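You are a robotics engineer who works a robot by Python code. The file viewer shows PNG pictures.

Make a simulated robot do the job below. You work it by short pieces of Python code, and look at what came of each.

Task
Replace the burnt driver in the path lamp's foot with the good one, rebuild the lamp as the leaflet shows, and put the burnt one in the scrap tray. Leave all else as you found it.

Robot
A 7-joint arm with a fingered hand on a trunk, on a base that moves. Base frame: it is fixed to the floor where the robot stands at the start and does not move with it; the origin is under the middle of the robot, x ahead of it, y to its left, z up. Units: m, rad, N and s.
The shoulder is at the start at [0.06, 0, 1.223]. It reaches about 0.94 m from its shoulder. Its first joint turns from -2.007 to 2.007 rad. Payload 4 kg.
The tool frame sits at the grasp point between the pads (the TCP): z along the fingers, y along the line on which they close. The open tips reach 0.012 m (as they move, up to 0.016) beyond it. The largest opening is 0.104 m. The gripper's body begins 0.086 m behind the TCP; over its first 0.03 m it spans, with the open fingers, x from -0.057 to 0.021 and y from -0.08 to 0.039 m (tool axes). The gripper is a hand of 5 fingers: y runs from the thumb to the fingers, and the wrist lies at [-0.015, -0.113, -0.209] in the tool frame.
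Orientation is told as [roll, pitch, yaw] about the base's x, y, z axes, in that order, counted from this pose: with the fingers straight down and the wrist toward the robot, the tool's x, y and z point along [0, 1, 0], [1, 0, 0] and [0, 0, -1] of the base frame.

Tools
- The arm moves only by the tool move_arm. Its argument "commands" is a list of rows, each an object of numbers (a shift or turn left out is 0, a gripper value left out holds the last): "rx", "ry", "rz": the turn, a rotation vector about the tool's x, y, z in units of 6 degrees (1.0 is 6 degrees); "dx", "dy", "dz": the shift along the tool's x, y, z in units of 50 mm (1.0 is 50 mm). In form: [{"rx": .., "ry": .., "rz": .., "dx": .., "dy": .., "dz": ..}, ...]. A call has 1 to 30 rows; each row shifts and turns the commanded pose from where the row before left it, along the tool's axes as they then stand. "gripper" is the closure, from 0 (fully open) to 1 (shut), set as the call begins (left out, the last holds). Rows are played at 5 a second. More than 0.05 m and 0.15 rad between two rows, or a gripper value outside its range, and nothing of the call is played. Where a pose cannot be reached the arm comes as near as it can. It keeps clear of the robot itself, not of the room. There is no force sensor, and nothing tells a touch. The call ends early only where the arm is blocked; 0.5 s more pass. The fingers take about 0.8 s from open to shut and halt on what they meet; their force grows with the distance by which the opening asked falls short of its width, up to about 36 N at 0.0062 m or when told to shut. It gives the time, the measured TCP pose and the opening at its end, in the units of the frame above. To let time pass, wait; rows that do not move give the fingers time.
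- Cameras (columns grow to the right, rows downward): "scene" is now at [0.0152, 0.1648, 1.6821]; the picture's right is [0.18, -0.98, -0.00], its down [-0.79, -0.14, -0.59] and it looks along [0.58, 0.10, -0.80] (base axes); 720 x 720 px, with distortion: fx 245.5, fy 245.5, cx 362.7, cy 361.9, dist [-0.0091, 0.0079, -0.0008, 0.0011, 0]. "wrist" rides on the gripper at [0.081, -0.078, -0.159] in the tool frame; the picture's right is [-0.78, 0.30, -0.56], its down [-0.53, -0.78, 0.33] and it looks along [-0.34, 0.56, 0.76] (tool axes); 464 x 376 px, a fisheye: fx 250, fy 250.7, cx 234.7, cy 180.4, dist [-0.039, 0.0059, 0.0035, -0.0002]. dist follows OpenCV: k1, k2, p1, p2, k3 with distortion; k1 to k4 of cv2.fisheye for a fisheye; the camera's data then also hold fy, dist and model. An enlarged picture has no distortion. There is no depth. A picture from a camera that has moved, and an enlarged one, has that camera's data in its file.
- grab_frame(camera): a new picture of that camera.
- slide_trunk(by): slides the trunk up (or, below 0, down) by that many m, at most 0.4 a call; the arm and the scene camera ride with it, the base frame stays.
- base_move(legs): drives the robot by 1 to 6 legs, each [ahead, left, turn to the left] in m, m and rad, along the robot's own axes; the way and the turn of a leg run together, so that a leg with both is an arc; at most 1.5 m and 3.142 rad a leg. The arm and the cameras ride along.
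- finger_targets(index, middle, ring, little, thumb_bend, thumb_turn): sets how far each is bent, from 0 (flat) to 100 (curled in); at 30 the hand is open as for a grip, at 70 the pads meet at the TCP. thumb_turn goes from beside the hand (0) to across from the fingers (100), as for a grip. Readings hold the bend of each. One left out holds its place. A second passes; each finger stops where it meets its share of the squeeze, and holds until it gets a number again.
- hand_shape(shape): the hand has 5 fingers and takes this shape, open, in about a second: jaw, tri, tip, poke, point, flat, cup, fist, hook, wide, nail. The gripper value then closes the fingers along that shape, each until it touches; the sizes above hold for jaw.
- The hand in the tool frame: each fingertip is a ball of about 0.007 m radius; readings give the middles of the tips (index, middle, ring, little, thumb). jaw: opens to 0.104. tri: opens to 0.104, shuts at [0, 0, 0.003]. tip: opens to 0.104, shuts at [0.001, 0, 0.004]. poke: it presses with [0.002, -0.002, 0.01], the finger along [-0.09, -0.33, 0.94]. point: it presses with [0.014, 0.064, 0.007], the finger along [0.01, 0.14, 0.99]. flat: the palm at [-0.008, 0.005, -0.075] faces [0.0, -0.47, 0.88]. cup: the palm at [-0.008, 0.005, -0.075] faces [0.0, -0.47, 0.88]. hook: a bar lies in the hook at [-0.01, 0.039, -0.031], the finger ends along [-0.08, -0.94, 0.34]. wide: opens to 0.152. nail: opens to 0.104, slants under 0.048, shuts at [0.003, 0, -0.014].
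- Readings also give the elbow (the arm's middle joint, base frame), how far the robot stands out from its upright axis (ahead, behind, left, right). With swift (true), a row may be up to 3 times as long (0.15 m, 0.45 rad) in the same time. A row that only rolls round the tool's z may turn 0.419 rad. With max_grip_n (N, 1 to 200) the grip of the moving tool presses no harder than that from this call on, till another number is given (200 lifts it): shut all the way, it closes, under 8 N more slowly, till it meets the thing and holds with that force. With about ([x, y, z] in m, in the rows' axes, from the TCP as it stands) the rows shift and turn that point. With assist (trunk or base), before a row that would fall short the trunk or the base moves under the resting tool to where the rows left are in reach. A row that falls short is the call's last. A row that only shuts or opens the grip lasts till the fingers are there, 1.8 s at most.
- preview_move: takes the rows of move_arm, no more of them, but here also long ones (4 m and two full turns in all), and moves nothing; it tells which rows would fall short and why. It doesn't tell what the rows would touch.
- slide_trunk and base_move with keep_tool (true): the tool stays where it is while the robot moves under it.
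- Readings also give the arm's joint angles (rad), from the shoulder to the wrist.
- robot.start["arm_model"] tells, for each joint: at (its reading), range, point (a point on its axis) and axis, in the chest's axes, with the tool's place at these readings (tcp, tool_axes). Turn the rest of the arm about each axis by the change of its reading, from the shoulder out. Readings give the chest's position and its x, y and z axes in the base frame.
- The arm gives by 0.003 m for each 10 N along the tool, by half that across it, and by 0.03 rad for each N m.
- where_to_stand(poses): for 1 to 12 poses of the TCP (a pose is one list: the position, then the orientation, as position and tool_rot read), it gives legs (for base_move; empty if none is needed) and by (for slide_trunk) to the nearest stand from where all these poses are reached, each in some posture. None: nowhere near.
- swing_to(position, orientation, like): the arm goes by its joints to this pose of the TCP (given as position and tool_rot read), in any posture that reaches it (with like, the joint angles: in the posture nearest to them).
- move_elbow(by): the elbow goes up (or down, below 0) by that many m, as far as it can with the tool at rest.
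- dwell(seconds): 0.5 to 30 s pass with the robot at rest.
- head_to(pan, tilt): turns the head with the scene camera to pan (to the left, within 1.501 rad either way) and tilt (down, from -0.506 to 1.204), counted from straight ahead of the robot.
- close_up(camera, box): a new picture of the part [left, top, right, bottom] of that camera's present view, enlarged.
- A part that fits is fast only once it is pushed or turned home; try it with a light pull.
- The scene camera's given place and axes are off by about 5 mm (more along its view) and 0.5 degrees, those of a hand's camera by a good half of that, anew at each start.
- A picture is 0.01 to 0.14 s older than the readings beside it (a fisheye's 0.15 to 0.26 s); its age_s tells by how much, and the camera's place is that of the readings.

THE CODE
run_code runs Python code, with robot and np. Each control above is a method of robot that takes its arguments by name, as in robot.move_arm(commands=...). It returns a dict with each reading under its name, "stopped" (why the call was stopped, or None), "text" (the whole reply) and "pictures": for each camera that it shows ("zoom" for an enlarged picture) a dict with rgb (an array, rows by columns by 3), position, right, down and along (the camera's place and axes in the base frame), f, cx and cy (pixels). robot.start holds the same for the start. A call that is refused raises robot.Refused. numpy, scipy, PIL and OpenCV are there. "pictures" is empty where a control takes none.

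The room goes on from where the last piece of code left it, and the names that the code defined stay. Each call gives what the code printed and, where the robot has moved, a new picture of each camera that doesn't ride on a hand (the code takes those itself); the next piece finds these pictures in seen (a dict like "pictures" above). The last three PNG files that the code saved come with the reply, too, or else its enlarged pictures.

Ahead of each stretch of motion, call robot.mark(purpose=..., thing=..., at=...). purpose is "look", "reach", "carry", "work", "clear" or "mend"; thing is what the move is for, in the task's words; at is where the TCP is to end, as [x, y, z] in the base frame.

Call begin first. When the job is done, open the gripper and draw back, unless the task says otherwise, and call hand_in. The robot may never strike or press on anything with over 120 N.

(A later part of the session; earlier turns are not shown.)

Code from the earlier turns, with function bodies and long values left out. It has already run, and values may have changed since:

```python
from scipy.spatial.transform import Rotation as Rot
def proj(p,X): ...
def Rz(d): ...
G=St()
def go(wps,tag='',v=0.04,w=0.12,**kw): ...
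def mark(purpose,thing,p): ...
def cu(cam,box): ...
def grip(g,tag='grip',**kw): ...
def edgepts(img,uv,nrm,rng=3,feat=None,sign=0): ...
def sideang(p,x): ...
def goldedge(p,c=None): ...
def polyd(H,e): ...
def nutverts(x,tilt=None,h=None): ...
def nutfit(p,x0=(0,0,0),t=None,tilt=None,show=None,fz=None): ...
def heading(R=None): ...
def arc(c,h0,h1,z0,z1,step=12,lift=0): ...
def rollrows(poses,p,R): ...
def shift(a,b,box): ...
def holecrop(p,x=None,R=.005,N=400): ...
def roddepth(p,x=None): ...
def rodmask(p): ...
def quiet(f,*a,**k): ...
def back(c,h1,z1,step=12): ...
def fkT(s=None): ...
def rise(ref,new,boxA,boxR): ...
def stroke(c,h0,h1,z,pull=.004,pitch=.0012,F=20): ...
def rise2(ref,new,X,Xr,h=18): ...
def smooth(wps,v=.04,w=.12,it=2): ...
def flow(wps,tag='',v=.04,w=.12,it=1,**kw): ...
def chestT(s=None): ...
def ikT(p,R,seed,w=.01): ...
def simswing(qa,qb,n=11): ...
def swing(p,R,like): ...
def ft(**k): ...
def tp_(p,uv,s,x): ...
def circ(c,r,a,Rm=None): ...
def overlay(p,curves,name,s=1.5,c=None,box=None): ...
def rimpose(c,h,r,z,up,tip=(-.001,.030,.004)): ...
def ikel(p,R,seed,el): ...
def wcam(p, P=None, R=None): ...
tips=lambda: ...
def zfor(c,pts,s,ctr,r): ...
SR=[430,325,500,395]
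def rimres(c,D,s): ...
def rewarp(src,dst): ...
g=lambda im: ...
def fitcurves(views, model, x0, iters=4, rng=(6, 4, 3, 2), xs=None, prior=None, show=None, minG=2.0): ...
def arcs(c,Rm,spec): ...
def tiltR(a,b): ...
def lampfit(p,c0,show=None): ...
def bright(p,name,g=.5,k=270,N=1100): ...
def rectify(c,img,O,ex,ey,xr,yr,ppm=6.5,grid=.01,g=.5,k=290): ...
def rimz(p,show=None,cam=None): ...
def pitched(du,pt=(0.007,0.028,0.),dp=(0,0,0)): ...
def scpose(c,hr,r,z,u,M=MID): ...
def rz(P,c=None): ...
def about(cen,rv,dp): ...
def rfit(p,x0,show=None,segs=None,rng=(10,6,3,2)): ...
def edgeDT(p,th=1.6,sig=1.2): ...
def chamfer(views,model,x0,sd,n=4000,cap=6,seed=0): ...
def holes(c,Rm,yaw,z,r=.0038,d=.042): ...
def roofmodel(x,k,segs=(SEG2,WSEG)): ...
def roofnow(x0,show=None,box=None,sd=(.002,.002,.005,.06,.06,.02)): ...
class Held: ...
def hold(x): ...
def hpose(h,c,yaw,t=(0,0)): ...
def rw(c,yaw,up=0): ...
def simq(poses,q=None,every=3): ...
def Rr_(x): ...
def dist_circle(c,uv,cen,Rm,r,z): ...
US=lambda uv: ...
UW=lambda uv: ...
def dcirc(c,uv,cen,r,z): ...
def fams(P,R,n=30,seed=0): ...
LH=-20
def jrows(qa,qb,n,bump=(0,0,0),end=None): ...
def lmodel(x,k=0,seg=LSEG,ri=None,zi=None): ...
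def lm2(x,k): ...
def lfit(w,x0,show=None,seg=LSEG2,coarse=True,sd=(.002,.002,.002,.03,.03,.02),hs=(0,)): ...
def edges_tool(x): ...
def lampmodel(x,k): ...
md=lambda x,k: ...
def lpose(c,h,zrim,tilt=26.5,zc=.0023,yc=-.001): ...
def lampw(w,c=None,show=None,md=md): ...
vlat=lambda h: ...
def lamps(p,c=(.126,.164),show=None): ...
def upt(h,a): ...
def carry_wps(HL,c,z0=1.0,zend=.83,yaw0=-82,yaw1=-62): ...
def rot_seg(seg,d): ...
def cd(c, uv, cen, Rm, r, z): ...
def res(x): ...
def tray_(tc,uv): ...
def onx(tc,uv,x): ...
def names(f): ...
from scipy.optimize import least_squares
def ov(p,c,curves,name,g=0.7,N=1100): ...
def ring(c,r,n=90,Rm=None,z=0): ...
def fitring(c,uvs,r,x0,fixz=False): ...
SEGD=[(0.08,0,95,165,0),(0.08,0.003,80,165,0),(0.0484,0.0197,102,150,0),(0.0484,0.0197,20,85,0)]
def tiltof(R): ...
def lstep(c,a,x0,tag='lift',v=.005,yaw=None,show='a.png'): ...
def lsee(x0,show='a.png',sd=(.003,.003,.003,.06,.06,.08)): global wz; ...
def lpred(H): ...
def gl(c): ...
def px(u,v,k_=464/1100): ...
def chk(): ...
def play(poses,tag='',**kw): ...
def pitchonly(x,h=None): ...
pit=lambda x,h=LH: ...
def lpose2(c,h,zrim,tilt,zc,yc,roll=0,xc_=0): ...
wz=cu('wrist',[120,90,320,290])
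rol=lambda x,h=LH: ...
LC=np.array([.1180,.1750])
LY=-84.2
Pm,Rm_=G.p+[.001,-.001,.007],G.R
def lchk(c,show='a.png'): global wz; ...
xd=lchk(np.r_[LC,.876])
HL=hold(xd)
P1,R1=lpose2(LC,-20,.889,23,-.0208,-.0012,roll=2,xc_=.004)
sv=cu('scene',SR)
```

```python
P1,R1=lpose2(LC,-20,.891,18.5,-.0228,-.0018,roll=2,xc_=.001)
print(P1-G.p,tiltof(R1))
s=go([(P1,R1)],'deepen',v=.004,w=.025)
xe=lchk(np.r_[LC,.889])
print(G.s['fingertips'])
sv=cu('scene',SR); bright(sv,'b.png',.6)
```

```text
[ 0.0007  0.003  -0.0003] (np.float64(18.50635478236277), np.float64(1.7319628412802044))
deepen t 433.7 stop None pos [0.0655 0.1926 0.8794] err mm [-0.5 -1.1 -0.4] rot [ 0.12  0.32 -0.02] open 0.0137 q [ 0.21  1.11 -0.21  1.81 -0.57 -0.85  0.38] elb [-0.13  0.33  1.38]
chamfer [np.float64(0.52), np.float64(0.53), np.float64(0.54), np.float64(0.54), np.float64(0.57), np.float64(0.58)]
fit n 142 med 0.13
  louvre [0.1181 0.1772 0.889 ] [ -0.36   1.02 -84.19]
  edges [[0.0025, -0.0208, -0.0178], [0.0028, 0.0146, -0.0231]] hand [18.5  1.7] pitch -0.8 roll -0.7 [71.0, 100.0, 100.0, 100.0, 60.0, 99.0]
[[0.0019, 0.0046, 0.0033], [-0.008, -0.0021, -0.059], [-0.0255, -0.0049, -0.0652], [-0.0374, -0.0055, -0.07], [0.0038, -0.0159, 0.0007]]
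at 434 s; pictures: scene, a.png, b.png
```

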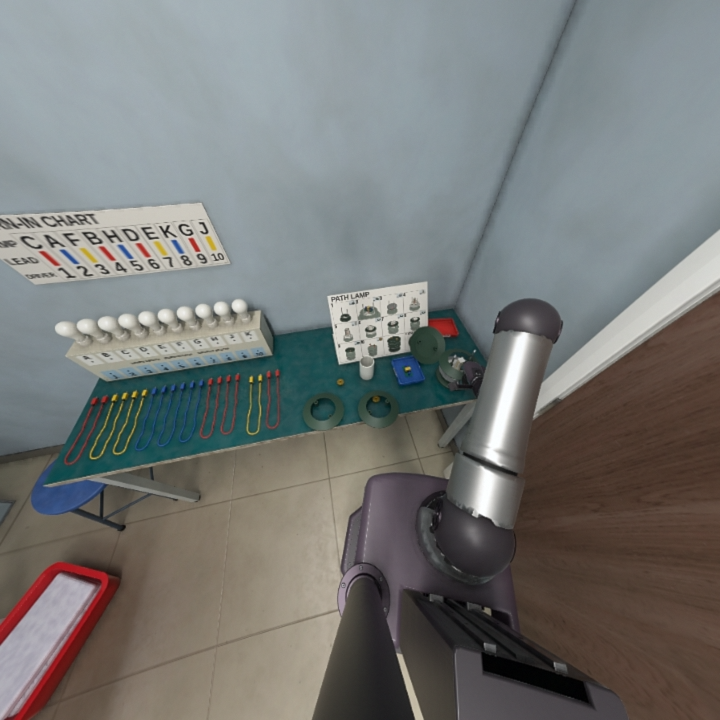

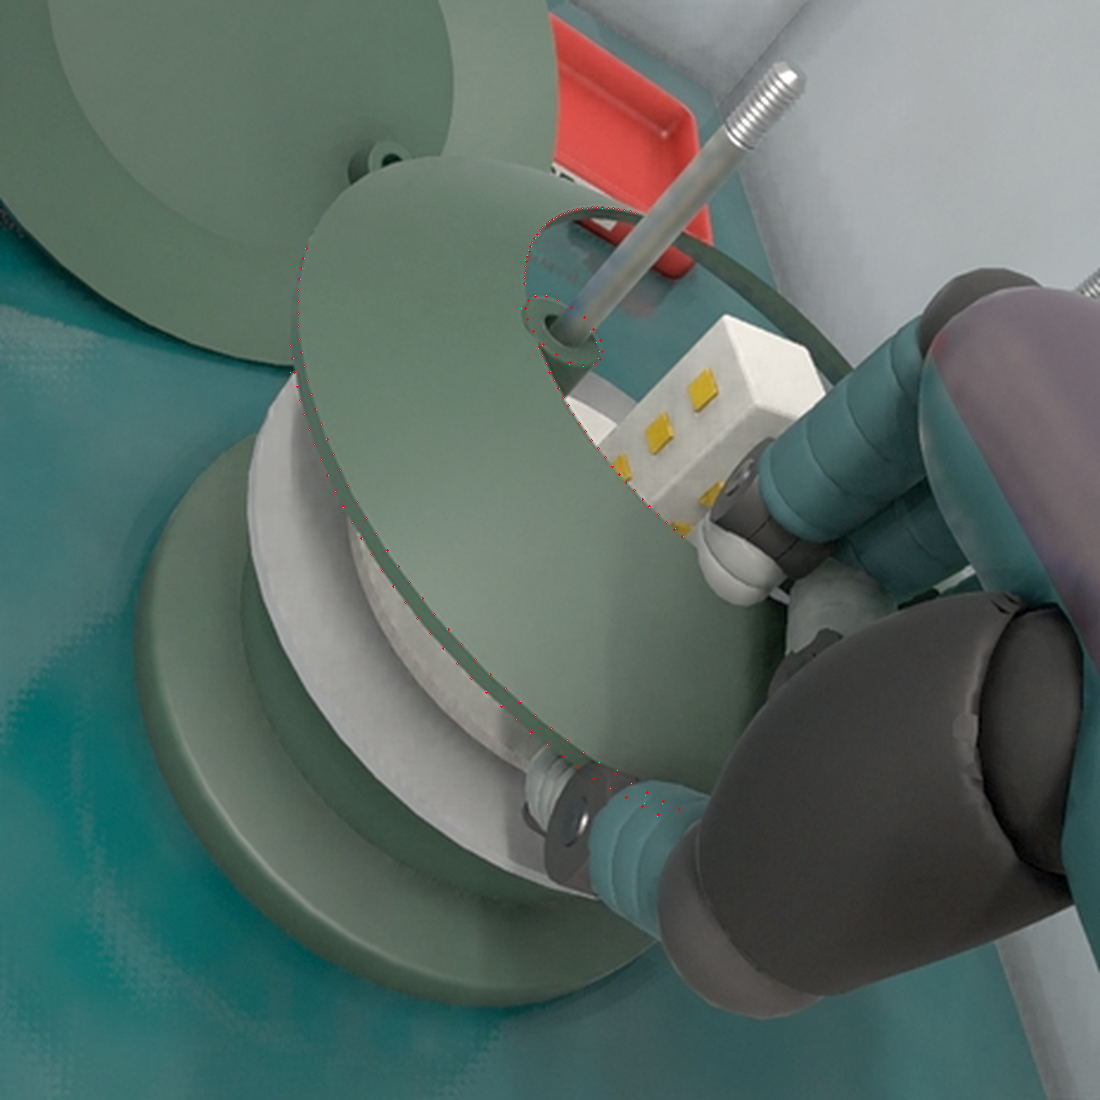

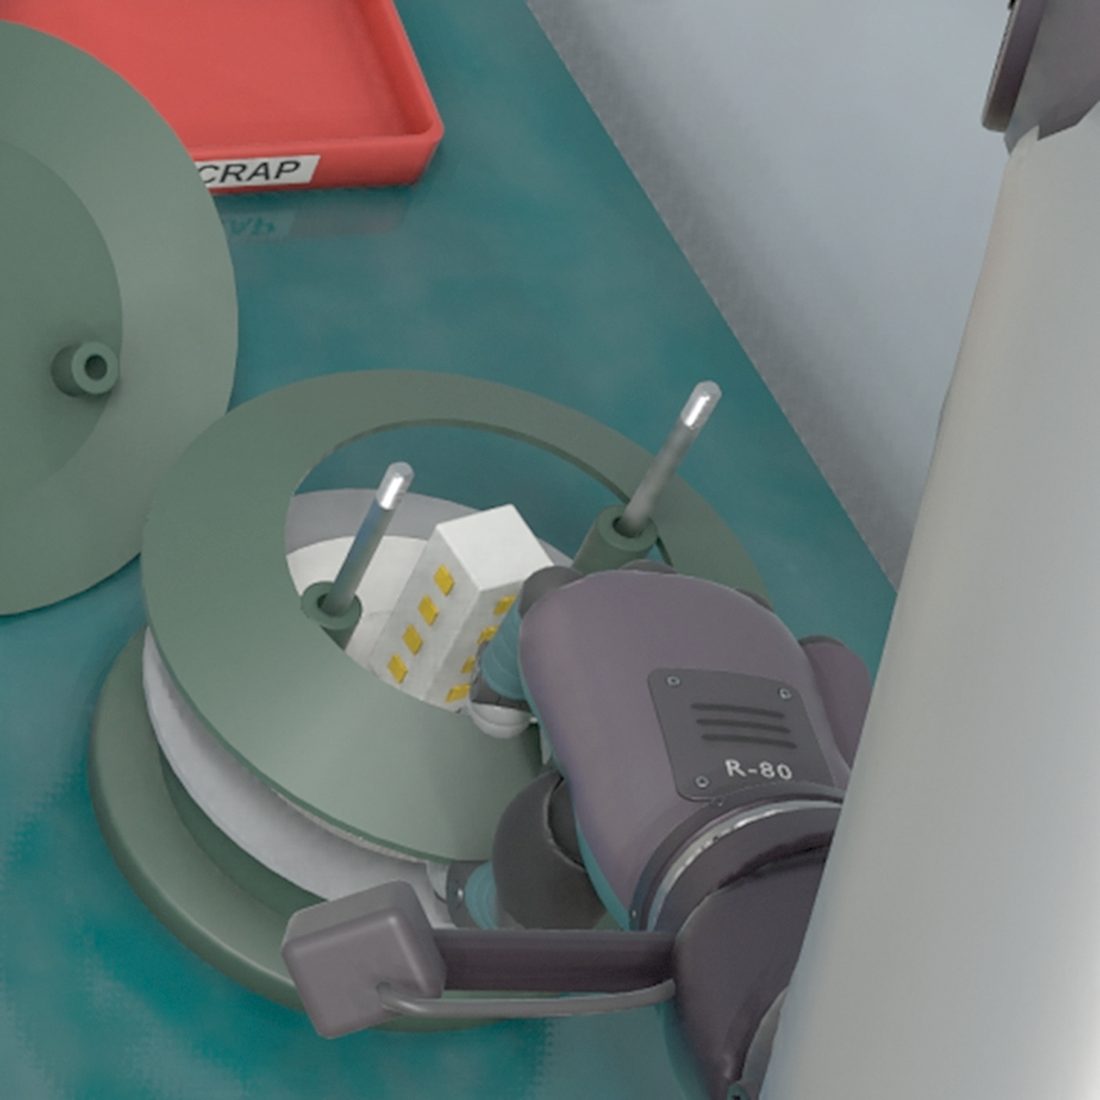

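```python
LC=np.array([.1181,.1768])
xe[5]=np.radians(LY); HL=hold(xe)
for z_ in (.92,.948):
    P1,R1=hpose(HL,np.r_[LC,z_],LY,upt(LH,1.0))
    s=go([(P1,R1)],'lift',v=.012,w=.03)
    xf=lchk(np.r_[LC,z_]); print(G.s['fingertips'][0],G.s['fingertips'][4])
    if np.degrees(np.hypot(xf[3],xf[4]))>2.6 or abs(xf[2]-z_)>.004: break
    xf[5]=np.radians(LY); HL=hold(xf)
sv=cu('scene',SR); bright(sv,'b.png',.6)
```

```text
lift t 435.1 stop None pos [0.0656 0.1932 0.9079] err mm [-0.8 -0.1 -1.1] rot [-0.11  0.53 -0.3 ] open 0.0127 q [ 0.22  1.04 -0.21  1.86 -0.58 -0.86  0.39] elb [-0.14  0.34  1.4 ]
chamfer [np.float64(0.55), np.float64(0.55), np.float64(0.56), np.float64(0.57), np.float64(0.59), np.float64(0.85)]
fit n 133 med 0.15
  louvre [0.118  0.1767 0.9196] [  0.69  -0.57 -83.68]
  edges [[0.0027, -0.0206, -0.0184], [0.0027, 0.0148, -0.0233]] hand [20.3  2.4] pitch 0.3 roll 0.8 [70.0, 100.0, 100.0, 100.0, 60.0, 100.0]
[0.0024, 0.0068, 0.0039] [0.0025, -0.0158, 0.001]
lift t 436.4 stop None pos [0.0666 0.1929 0.9344] err mm [ 0.1 -0.3 -2.4] rot [ 0.23  0.23 -0.06] open 0.0127 q [ 0.22  0.97 -0.21  1.89 -0.6  -0.84  0.4 ] elb [-0.15  0.34  1.42]
chamfer [np.float64(0.59), np.float64(0.6), np.float64(0.64), np.float64(0.71), np.float64(0.76), np.float64(0.77)]
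fit n 138 med 0.3
  louvre [0.116  0.1783 0.9471] [  0.94   0.94 -84.44]
  edges [[0.003, -0.0222, -0.0213], [0.0029, 0.0134, -0.0248]] hand [21.   1.5] pitch -1.2 roll 0.6 [70.0, 100.0, 100.0, 100.0, 60.0, 100.0]
[0.0024, 0.0068, 0.0039] [0.0024, -0.0165, 0.0013]
at 436 s; pictures: scene, a.png, b.png
```

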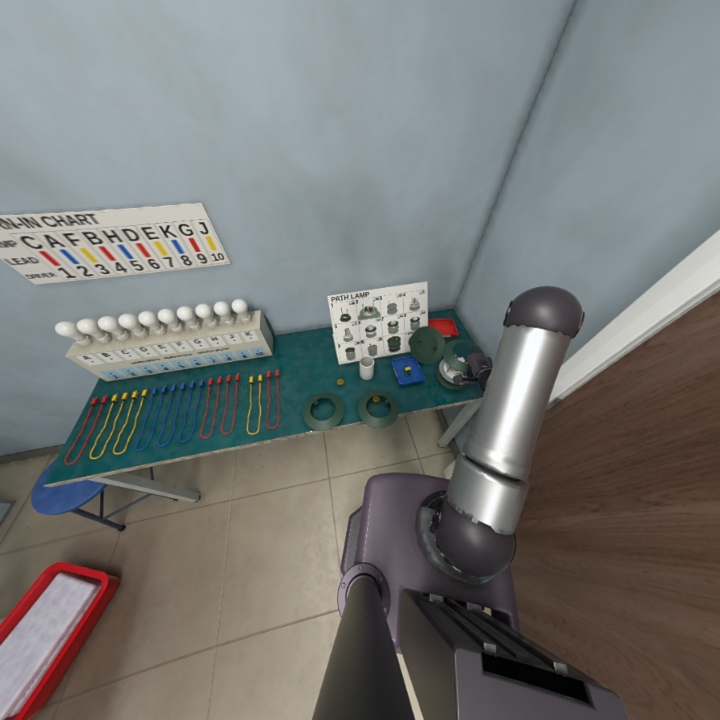

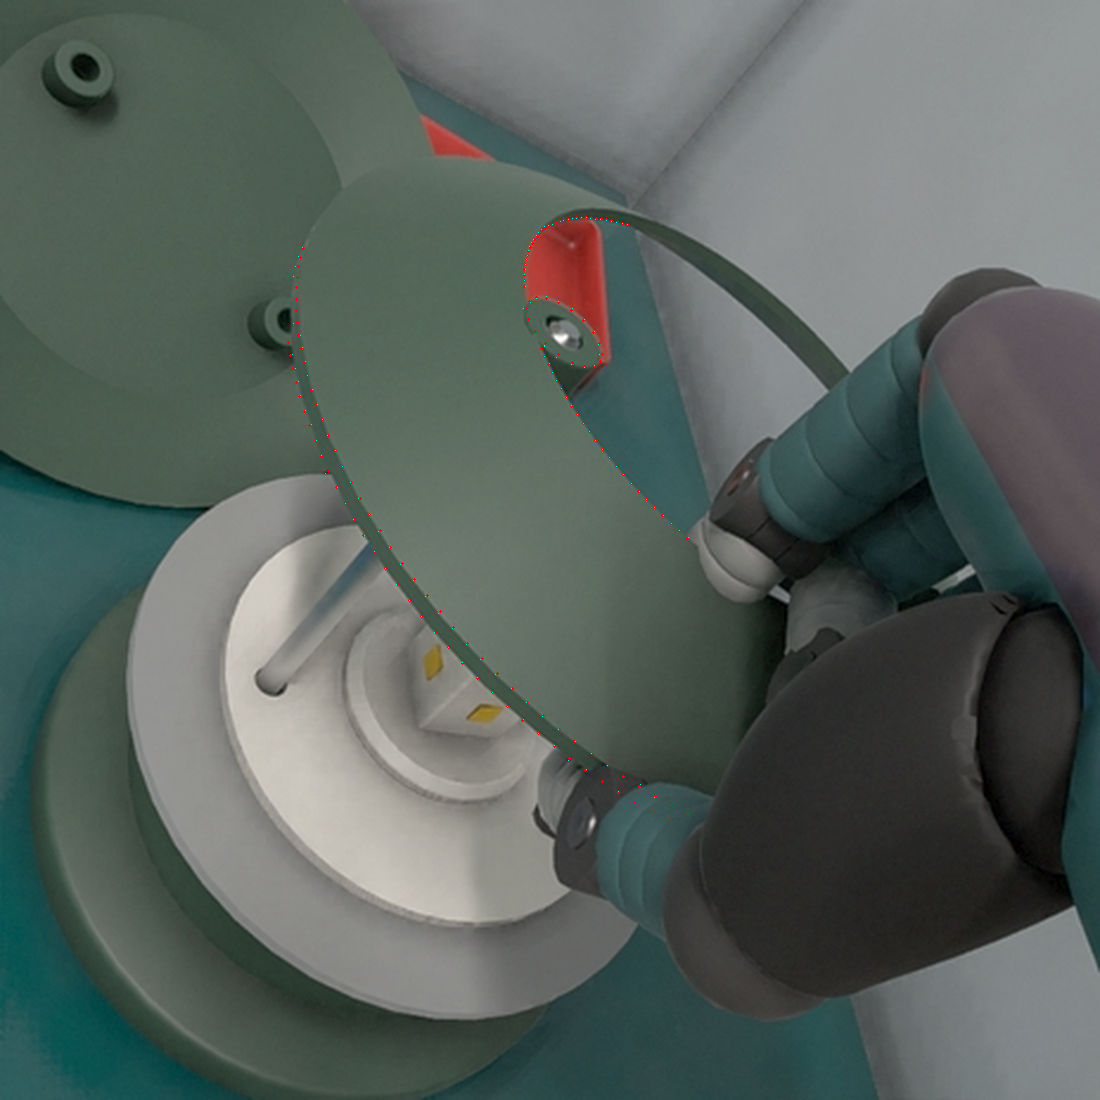

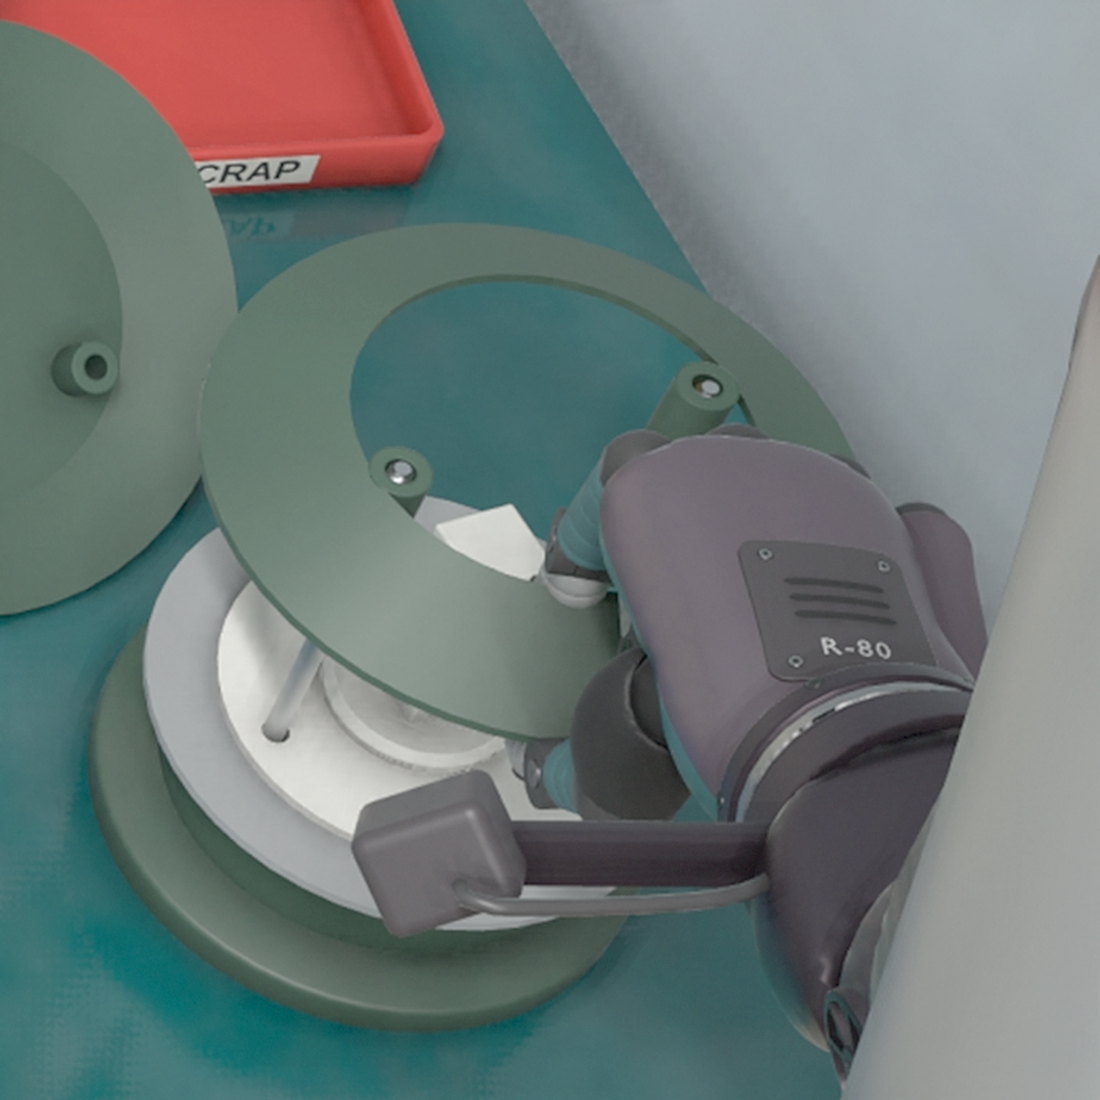

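```python
HL=hold(np.r_[LC,.9478,np.radians(upt(LH,.4)),np.radians(LY)])
s=go([(G.p+[0,0,.016],G.R)],'lift',v=.01)
xf=lchk(np.r_[LC,.964],show='b.png')
if np.degrees(np.hypot(xf[3],xf[4]))<3.2 and abs(xf[2]-.964)<.004:
    s=go([(G.p+[0,0,.034],G.R)],'lift',v=.015)
    xg=lsee(lpred(HL),sd=(.004,.004,.004,.08,.08,.08))
sv=cu('scene',[430,305,520,395]); bright(sv,'c.png',.6)
```

```text
lift t 437.3 stop None pos [0.066  0.1924 0.951 ] err mm [-0.5 -0.8 -1.8] rot [ 0.29  0.39 -0.23] open 0.0127 q [ 0.22  0.92 -0.21  1.91 -0.62 -0.81  0.42] elb [-0.15  0.35  1.44]
chamfer [np.float64(0.55), np.float64(0.56), np.float64(0.58), np.float64(0.6), np.float64(0.63), np.float64(0.67)]
fit n 137 med 0.15
  louvre [0.1181 0.177  0.9641] [ -0.89  -0.67 -83.29]
  edges [[0.0025, -0.0207, -0.0186], [0.0028, 0.0148, -0.0234]] hand [21.   1.5] pitch 0.9 roll -0.6 [70.0, 100.0, 100.0, 100.0, 60.0, 100.0]
lift t 438.7 stop None pos [0.0662 0.195  0.9869] err mm [-0.3  1.8  0.1] rot [ 0.15  0.32 -0.04] open 0.0108 q [ 0.22  0.82 -0.21  1.94 -0.68 -0.75  0.46] elb [-0.18  0.36  1.46]
chamfer [np.float64(1.68), np.float64(1.72), np.float64(1.76), np.float64(1.86), np.float64(1.88), np.float64(2.03)]
fit n 83 med 0.62
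  louvre [0.1175 0.1606 0.9279] [ 27.79  20.49 -96.94]
[[-0.0207, -0.0184, 0.0153], [-0.0238, 0.0145, 0.029]] [21.   1.5] [72.0, 100.0, 100.0, 100.0, 62.0, 100.0]
at 439 s; pictures: scene, b.png, a.png, c.png
```

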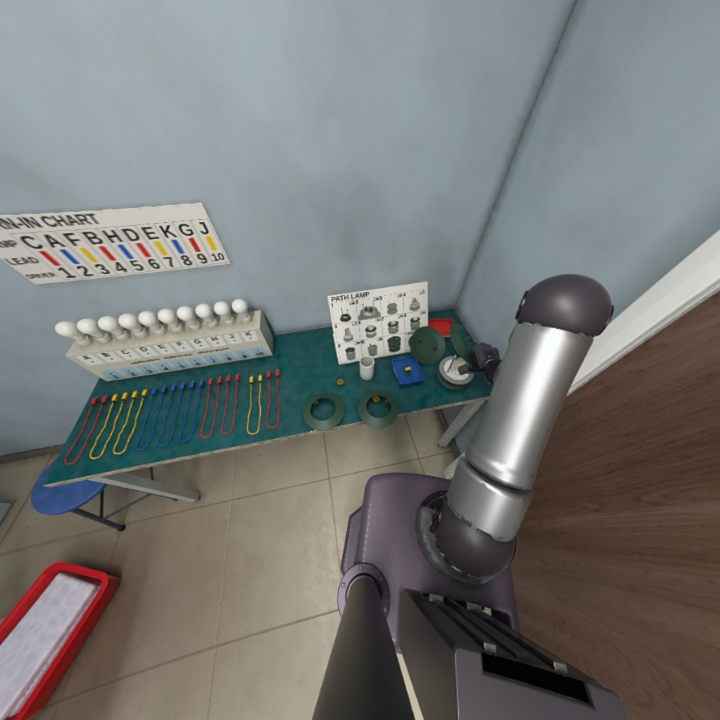

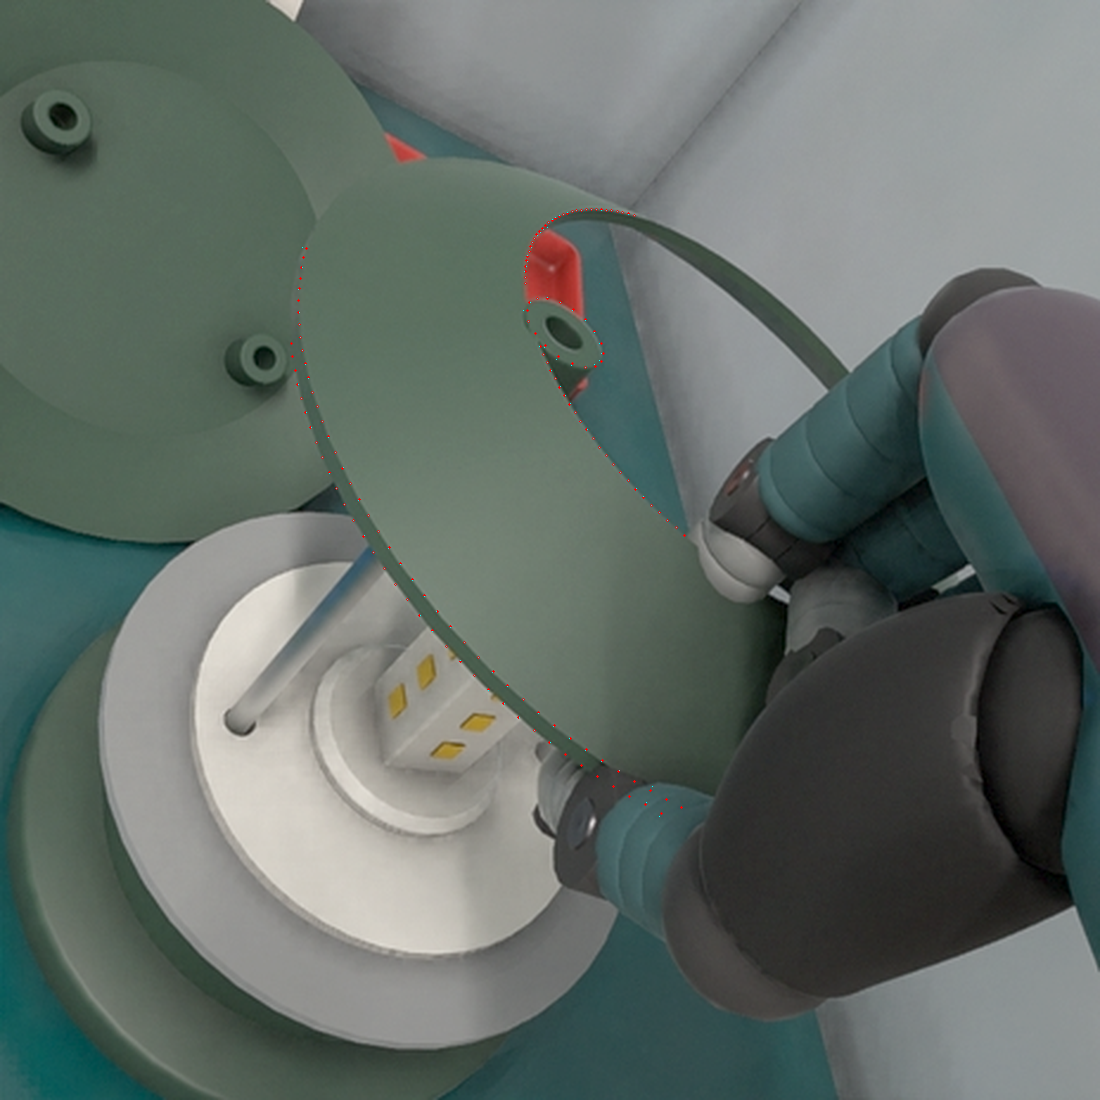

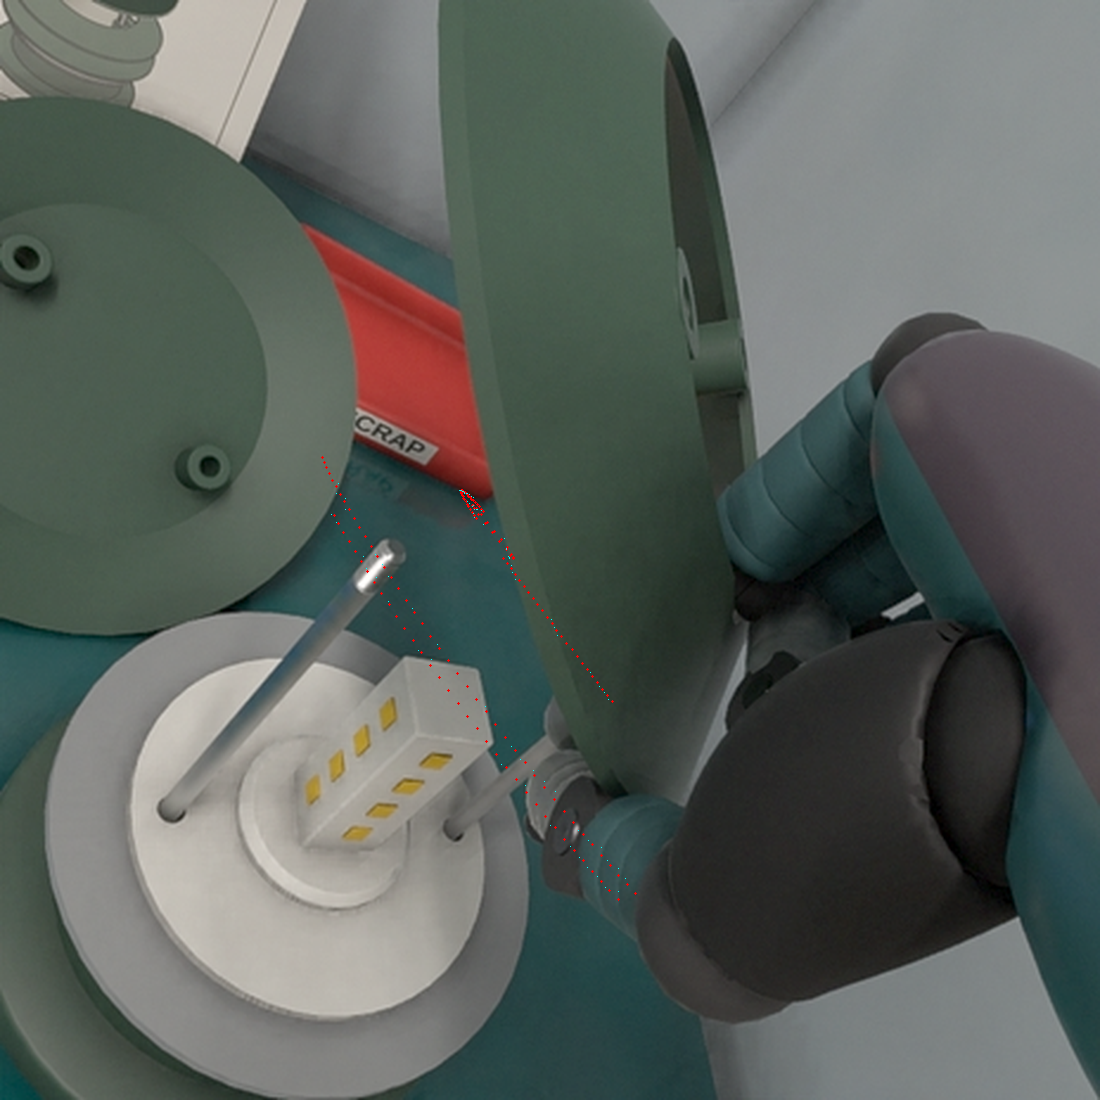

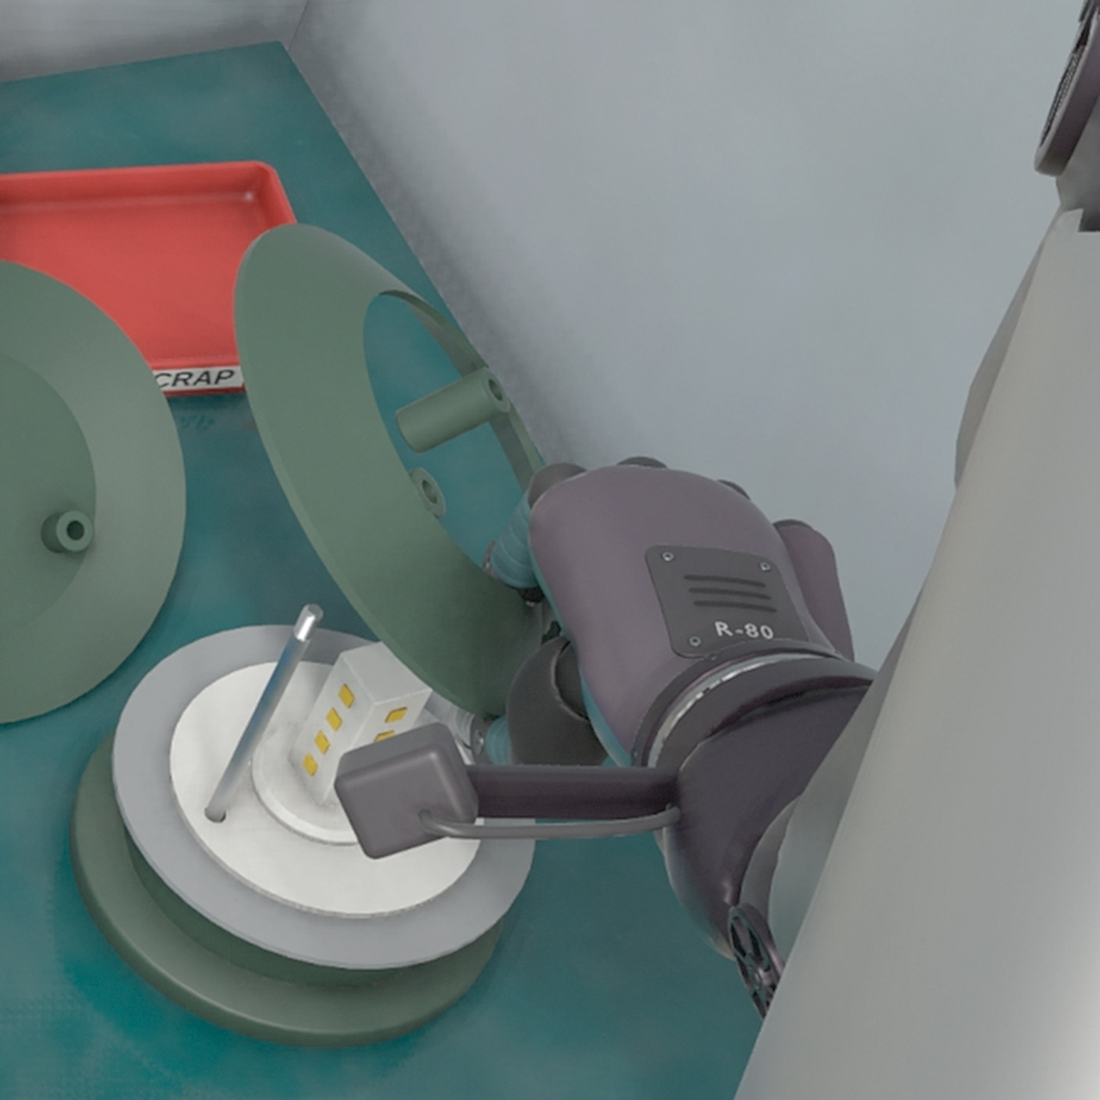

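```python
def Rx6(x): return Rot.from_rotvec([x[3],x[4],0]).as_matrix()@Rot.from_rotvec([0,0,x[5]]).as_matrix()
def pickfit(obs,x0,prior=None):
    # obs: list of (cam, uv1100, kind) ; kind=(r,z) circle or ('p',xyz)
    def res(x):
        Rm=Rx6(x); out=[]
        for c,uv,kd in obs:
            u=np.array(px(*uv,c['rgb'].shape[1]/1100))
            if kd[0]=='p': out+=list(proj(c,x[:3]+Rm@np.array(kd[1]))-u)
            else:
                q=proj(c,ring(x[:3],kd[0],360,Rm,kd[1])); i=np.argmin(np.linalg.norm(q-u,axis=1))
                t=q[(i+1)%360]-q[i-1]; t/=np.linalg.norm(t); out.append(np.cross(t,u-q[i]))
        if prior is not None: out+=list((x-x0)/np.array(prior))
        return np.array(out)
    o=least_squares(res,x0,x_scale=[.001]*3+[.01]*3,diff_step=None,loss='soft_l1')
    return o.x,np.round(o.fun,1)
cw=wcam(wz)
obs=[(cw,u,(.08,0)) for u in [(440,20),(441,130),(455,290),(485,460),(525,610),(570,730),(600,778)]]+[(cw,u,(.08,.003)) for u in [(462,130),(474,290),(505,460),(545,610)]]+\
    [(cw,u,(.0484,.0197)) for u in [(675,38),(665,100),(672,220),(697,420),(720,520),(735,590),(700,100),(725,220)]]+[(cw,(686,300),('p',(-.0425,0,.0207))),(cw,(745,355),('p',(.0425,0,.0207)))]
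xg,r_=pickfit(obs,np.r_[.125,.19,1.015,.55,-.35,np.radians(-75)]); print(np.round(xg[:3],4),np.degrees(xg[3:]),r_); print(pit(xg),rol(xg)); print(edges_tool(xg))
Rm=Rx6(xg); ov(wz,cw,[ring(xg[:3],.08,120,Rm),ring(xg[:3],.0484,120,Rm,.0197)],'a.png')
rim=ring(xg[:3],.08,120,Rm); print(rim[np.argmin(rim[:,2])], [xg[:3]+Rm@np.array([sg*.0425,0,-.008]) for sg in(-1,1)])
```

```text
[0.1203 0.2063 1.0243] [ 36.8077 -14.4898 -54.095 ] [-0.8 -0.5  0.1 -0.1 -0.7 -0.5 -1.2  1.6  3.2  2.4  1.3  0.4 -1.5 -1.6
 -0.8 -1.9  0.5 -0.  -0.4  1.7 -0.4  1.5 -0.5]
1.0270308701814463 39.54369874205625
[[ 0.0322 -0.0186 -0.0445]
 [ 0.0303 -0.0178 -0.0468]
 [ 0.0213  0.0154 -0.0463]
 [ 0.0195  0.0162 -0.0486]]
[0.0982 0.1487 0.9734] [array([0.0953, 0.2406, 1.0327]), array([0.149 , 0.1815, 1.0035])]
at 439 s; pictures: a.png
```

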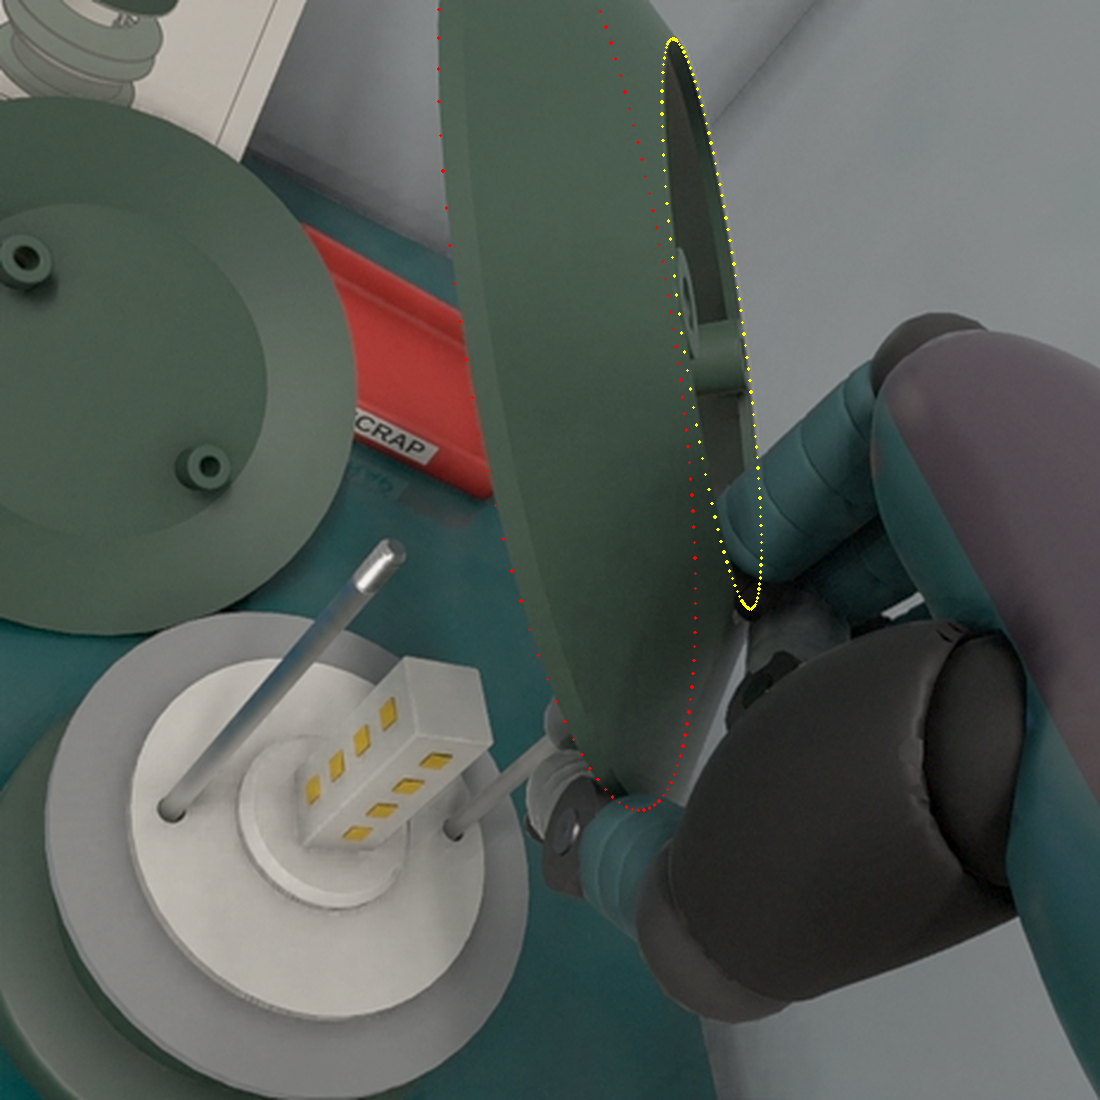

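```python
HL=hold(xg)
Pa,Ra=G.p.copy(),G.R.copy()
Rb=Rz(6)@Ra if Rz(90)[1,0]>.99 else None
print(np.round(Rb,2))
wps=[(Pa+[-.008,.015,.022],Ra),(Pa+[-.04,.11,.02],Rb),(Pa+[-.06,.16,-.04],Rb),(Pa+[-.07,.165,-.10],Rb)]
ps=smooth(wps,.028,.06)
s=play(ps,'carry')
print(lpred(HL))
wz=cu('wrist',[120,80,330,290]); cw=wcam(wz); xp=lpred(HL); Rm=Rx6(xp)
ov(wz,cw,[ring(xp[:3],.08,120,Rm),ring(xp[:3],.0484,120,Rm,.0197)],'a.png')
sv=cu('scene',[370,330,480,440]);bright(sv,'b.png',.6)
```

```text
[[ 0.22  0.91  0.36]
 [ 0.97 -0.22 -0.06]
 [ 0.03  0.36 -0.93]]
carry t 441.5 stop None pos [-0.0061  0.3585  0.8861] err mm [-2.6  0.2 -0.7] rot [0.05 0.29 0.01] open 0.0108 q [ 0.02  1.1  -0.14  2.26 -0.3  -1.26  0.1 ] elb [-0.1   0.38  1.38]
[ 0.0486  0.3768  0.9243  0.6653 -0.1844 -0.8394]
at 442 s; pictures: scene, a.png, b.png
```

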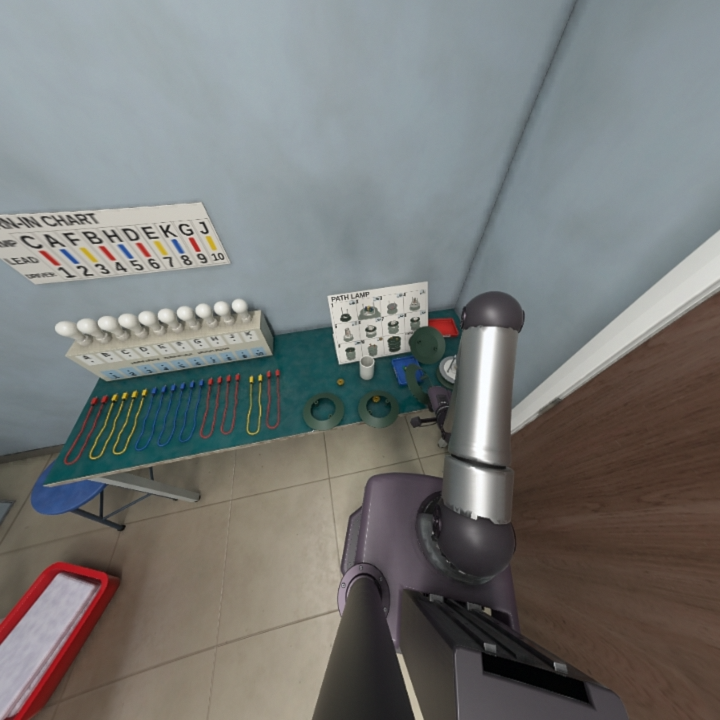

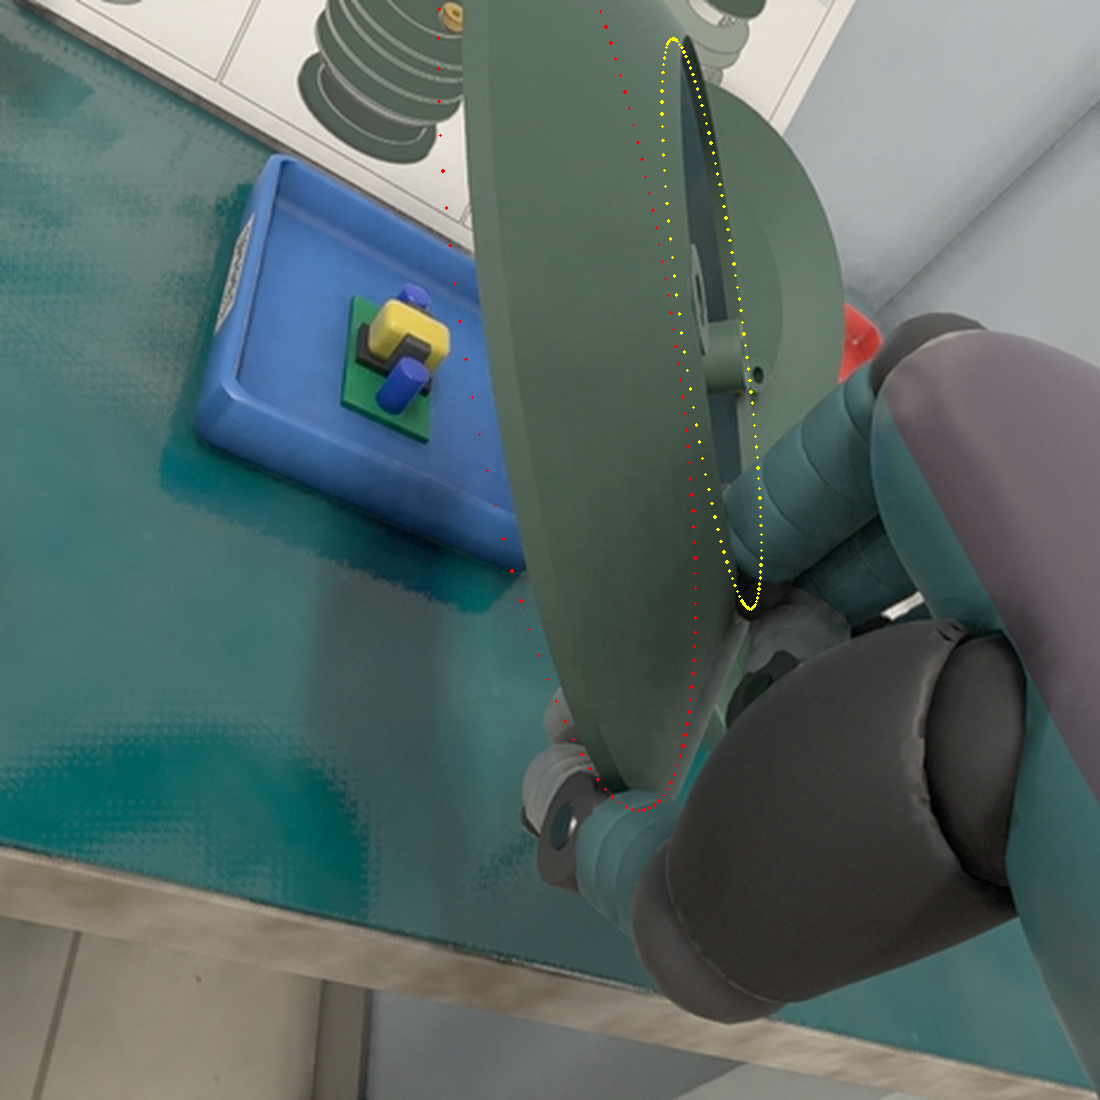

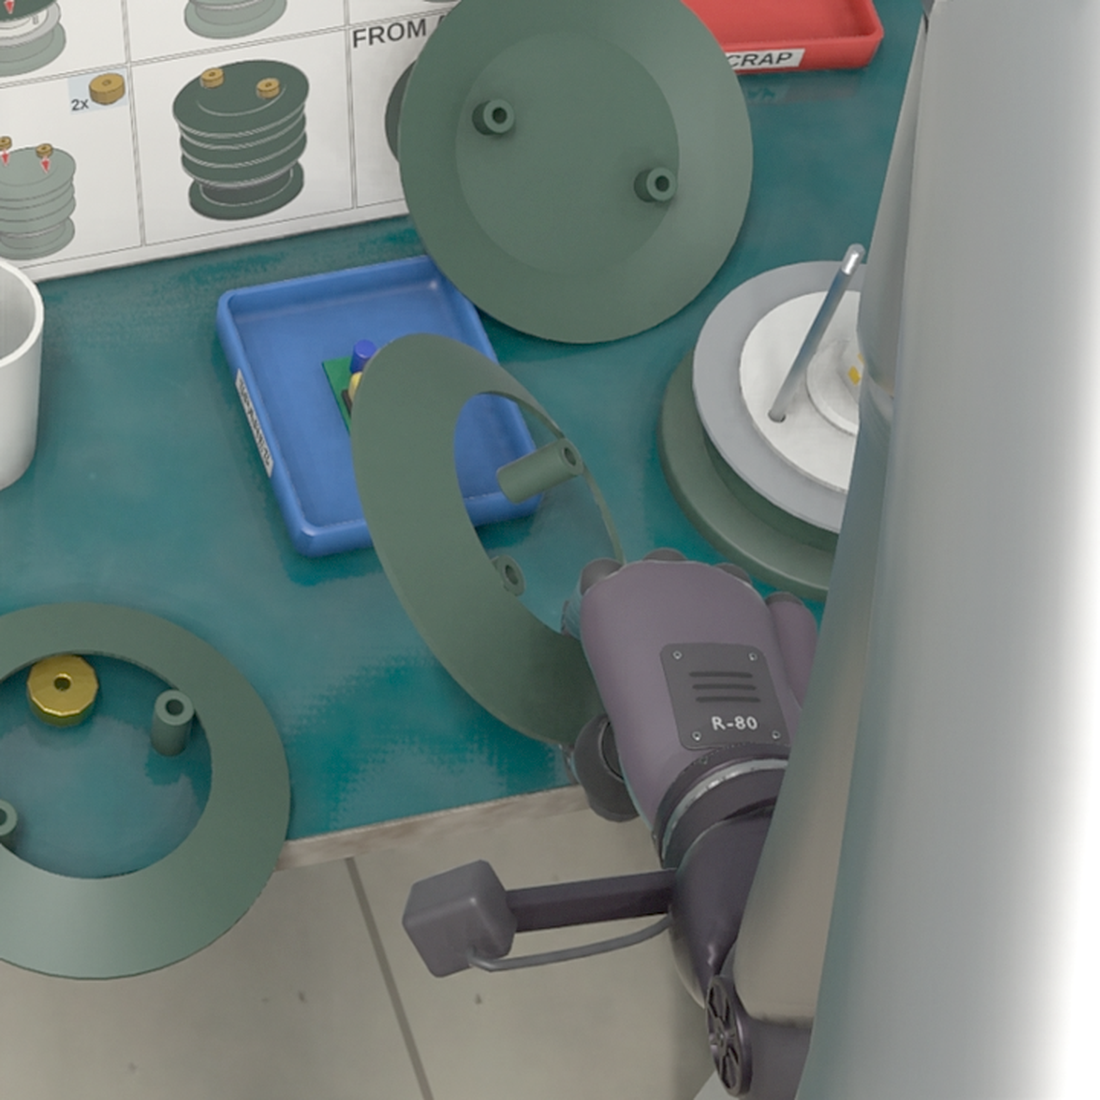

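```python
s=go([(G.p+[-.004,.012,-.035],G.R)],'lower',v=.008,gripper=1.0,max_grip_n=9)
wz=cu('wrist',[120,80,330,290]); bright(wz,'a.png',.7)
sv=cu('scene',[370,330,480,440]);bright(sv,'b.png',.6)
print(s['fingertips'],s['bend'])
```

```text
lower t 443.2 stop None pos [-0.0083  0.3688  0.8519] err mm [-0.8 -1.4  0.1] rot [0.05 0.29 0.13] open 0.0114 q [ 0.01  1.23 -0.11  2.21 -0.25 -1.32  0.07] elb [-0.08  0.38  1.34]
[[0.0022, 0.0034, 0.0016], [-0.0084, -0.0023, -0.059], [-0.0255, -0.0049, -0.0652], [-0.0374, -0.0055, -0.07], [0.002, -0.0136, 0.0004]] [71.0, 100.0, 100.0, 100.0, 62.0, 100.0]
at 443 s; pictures: scene, a.png, b.png
```

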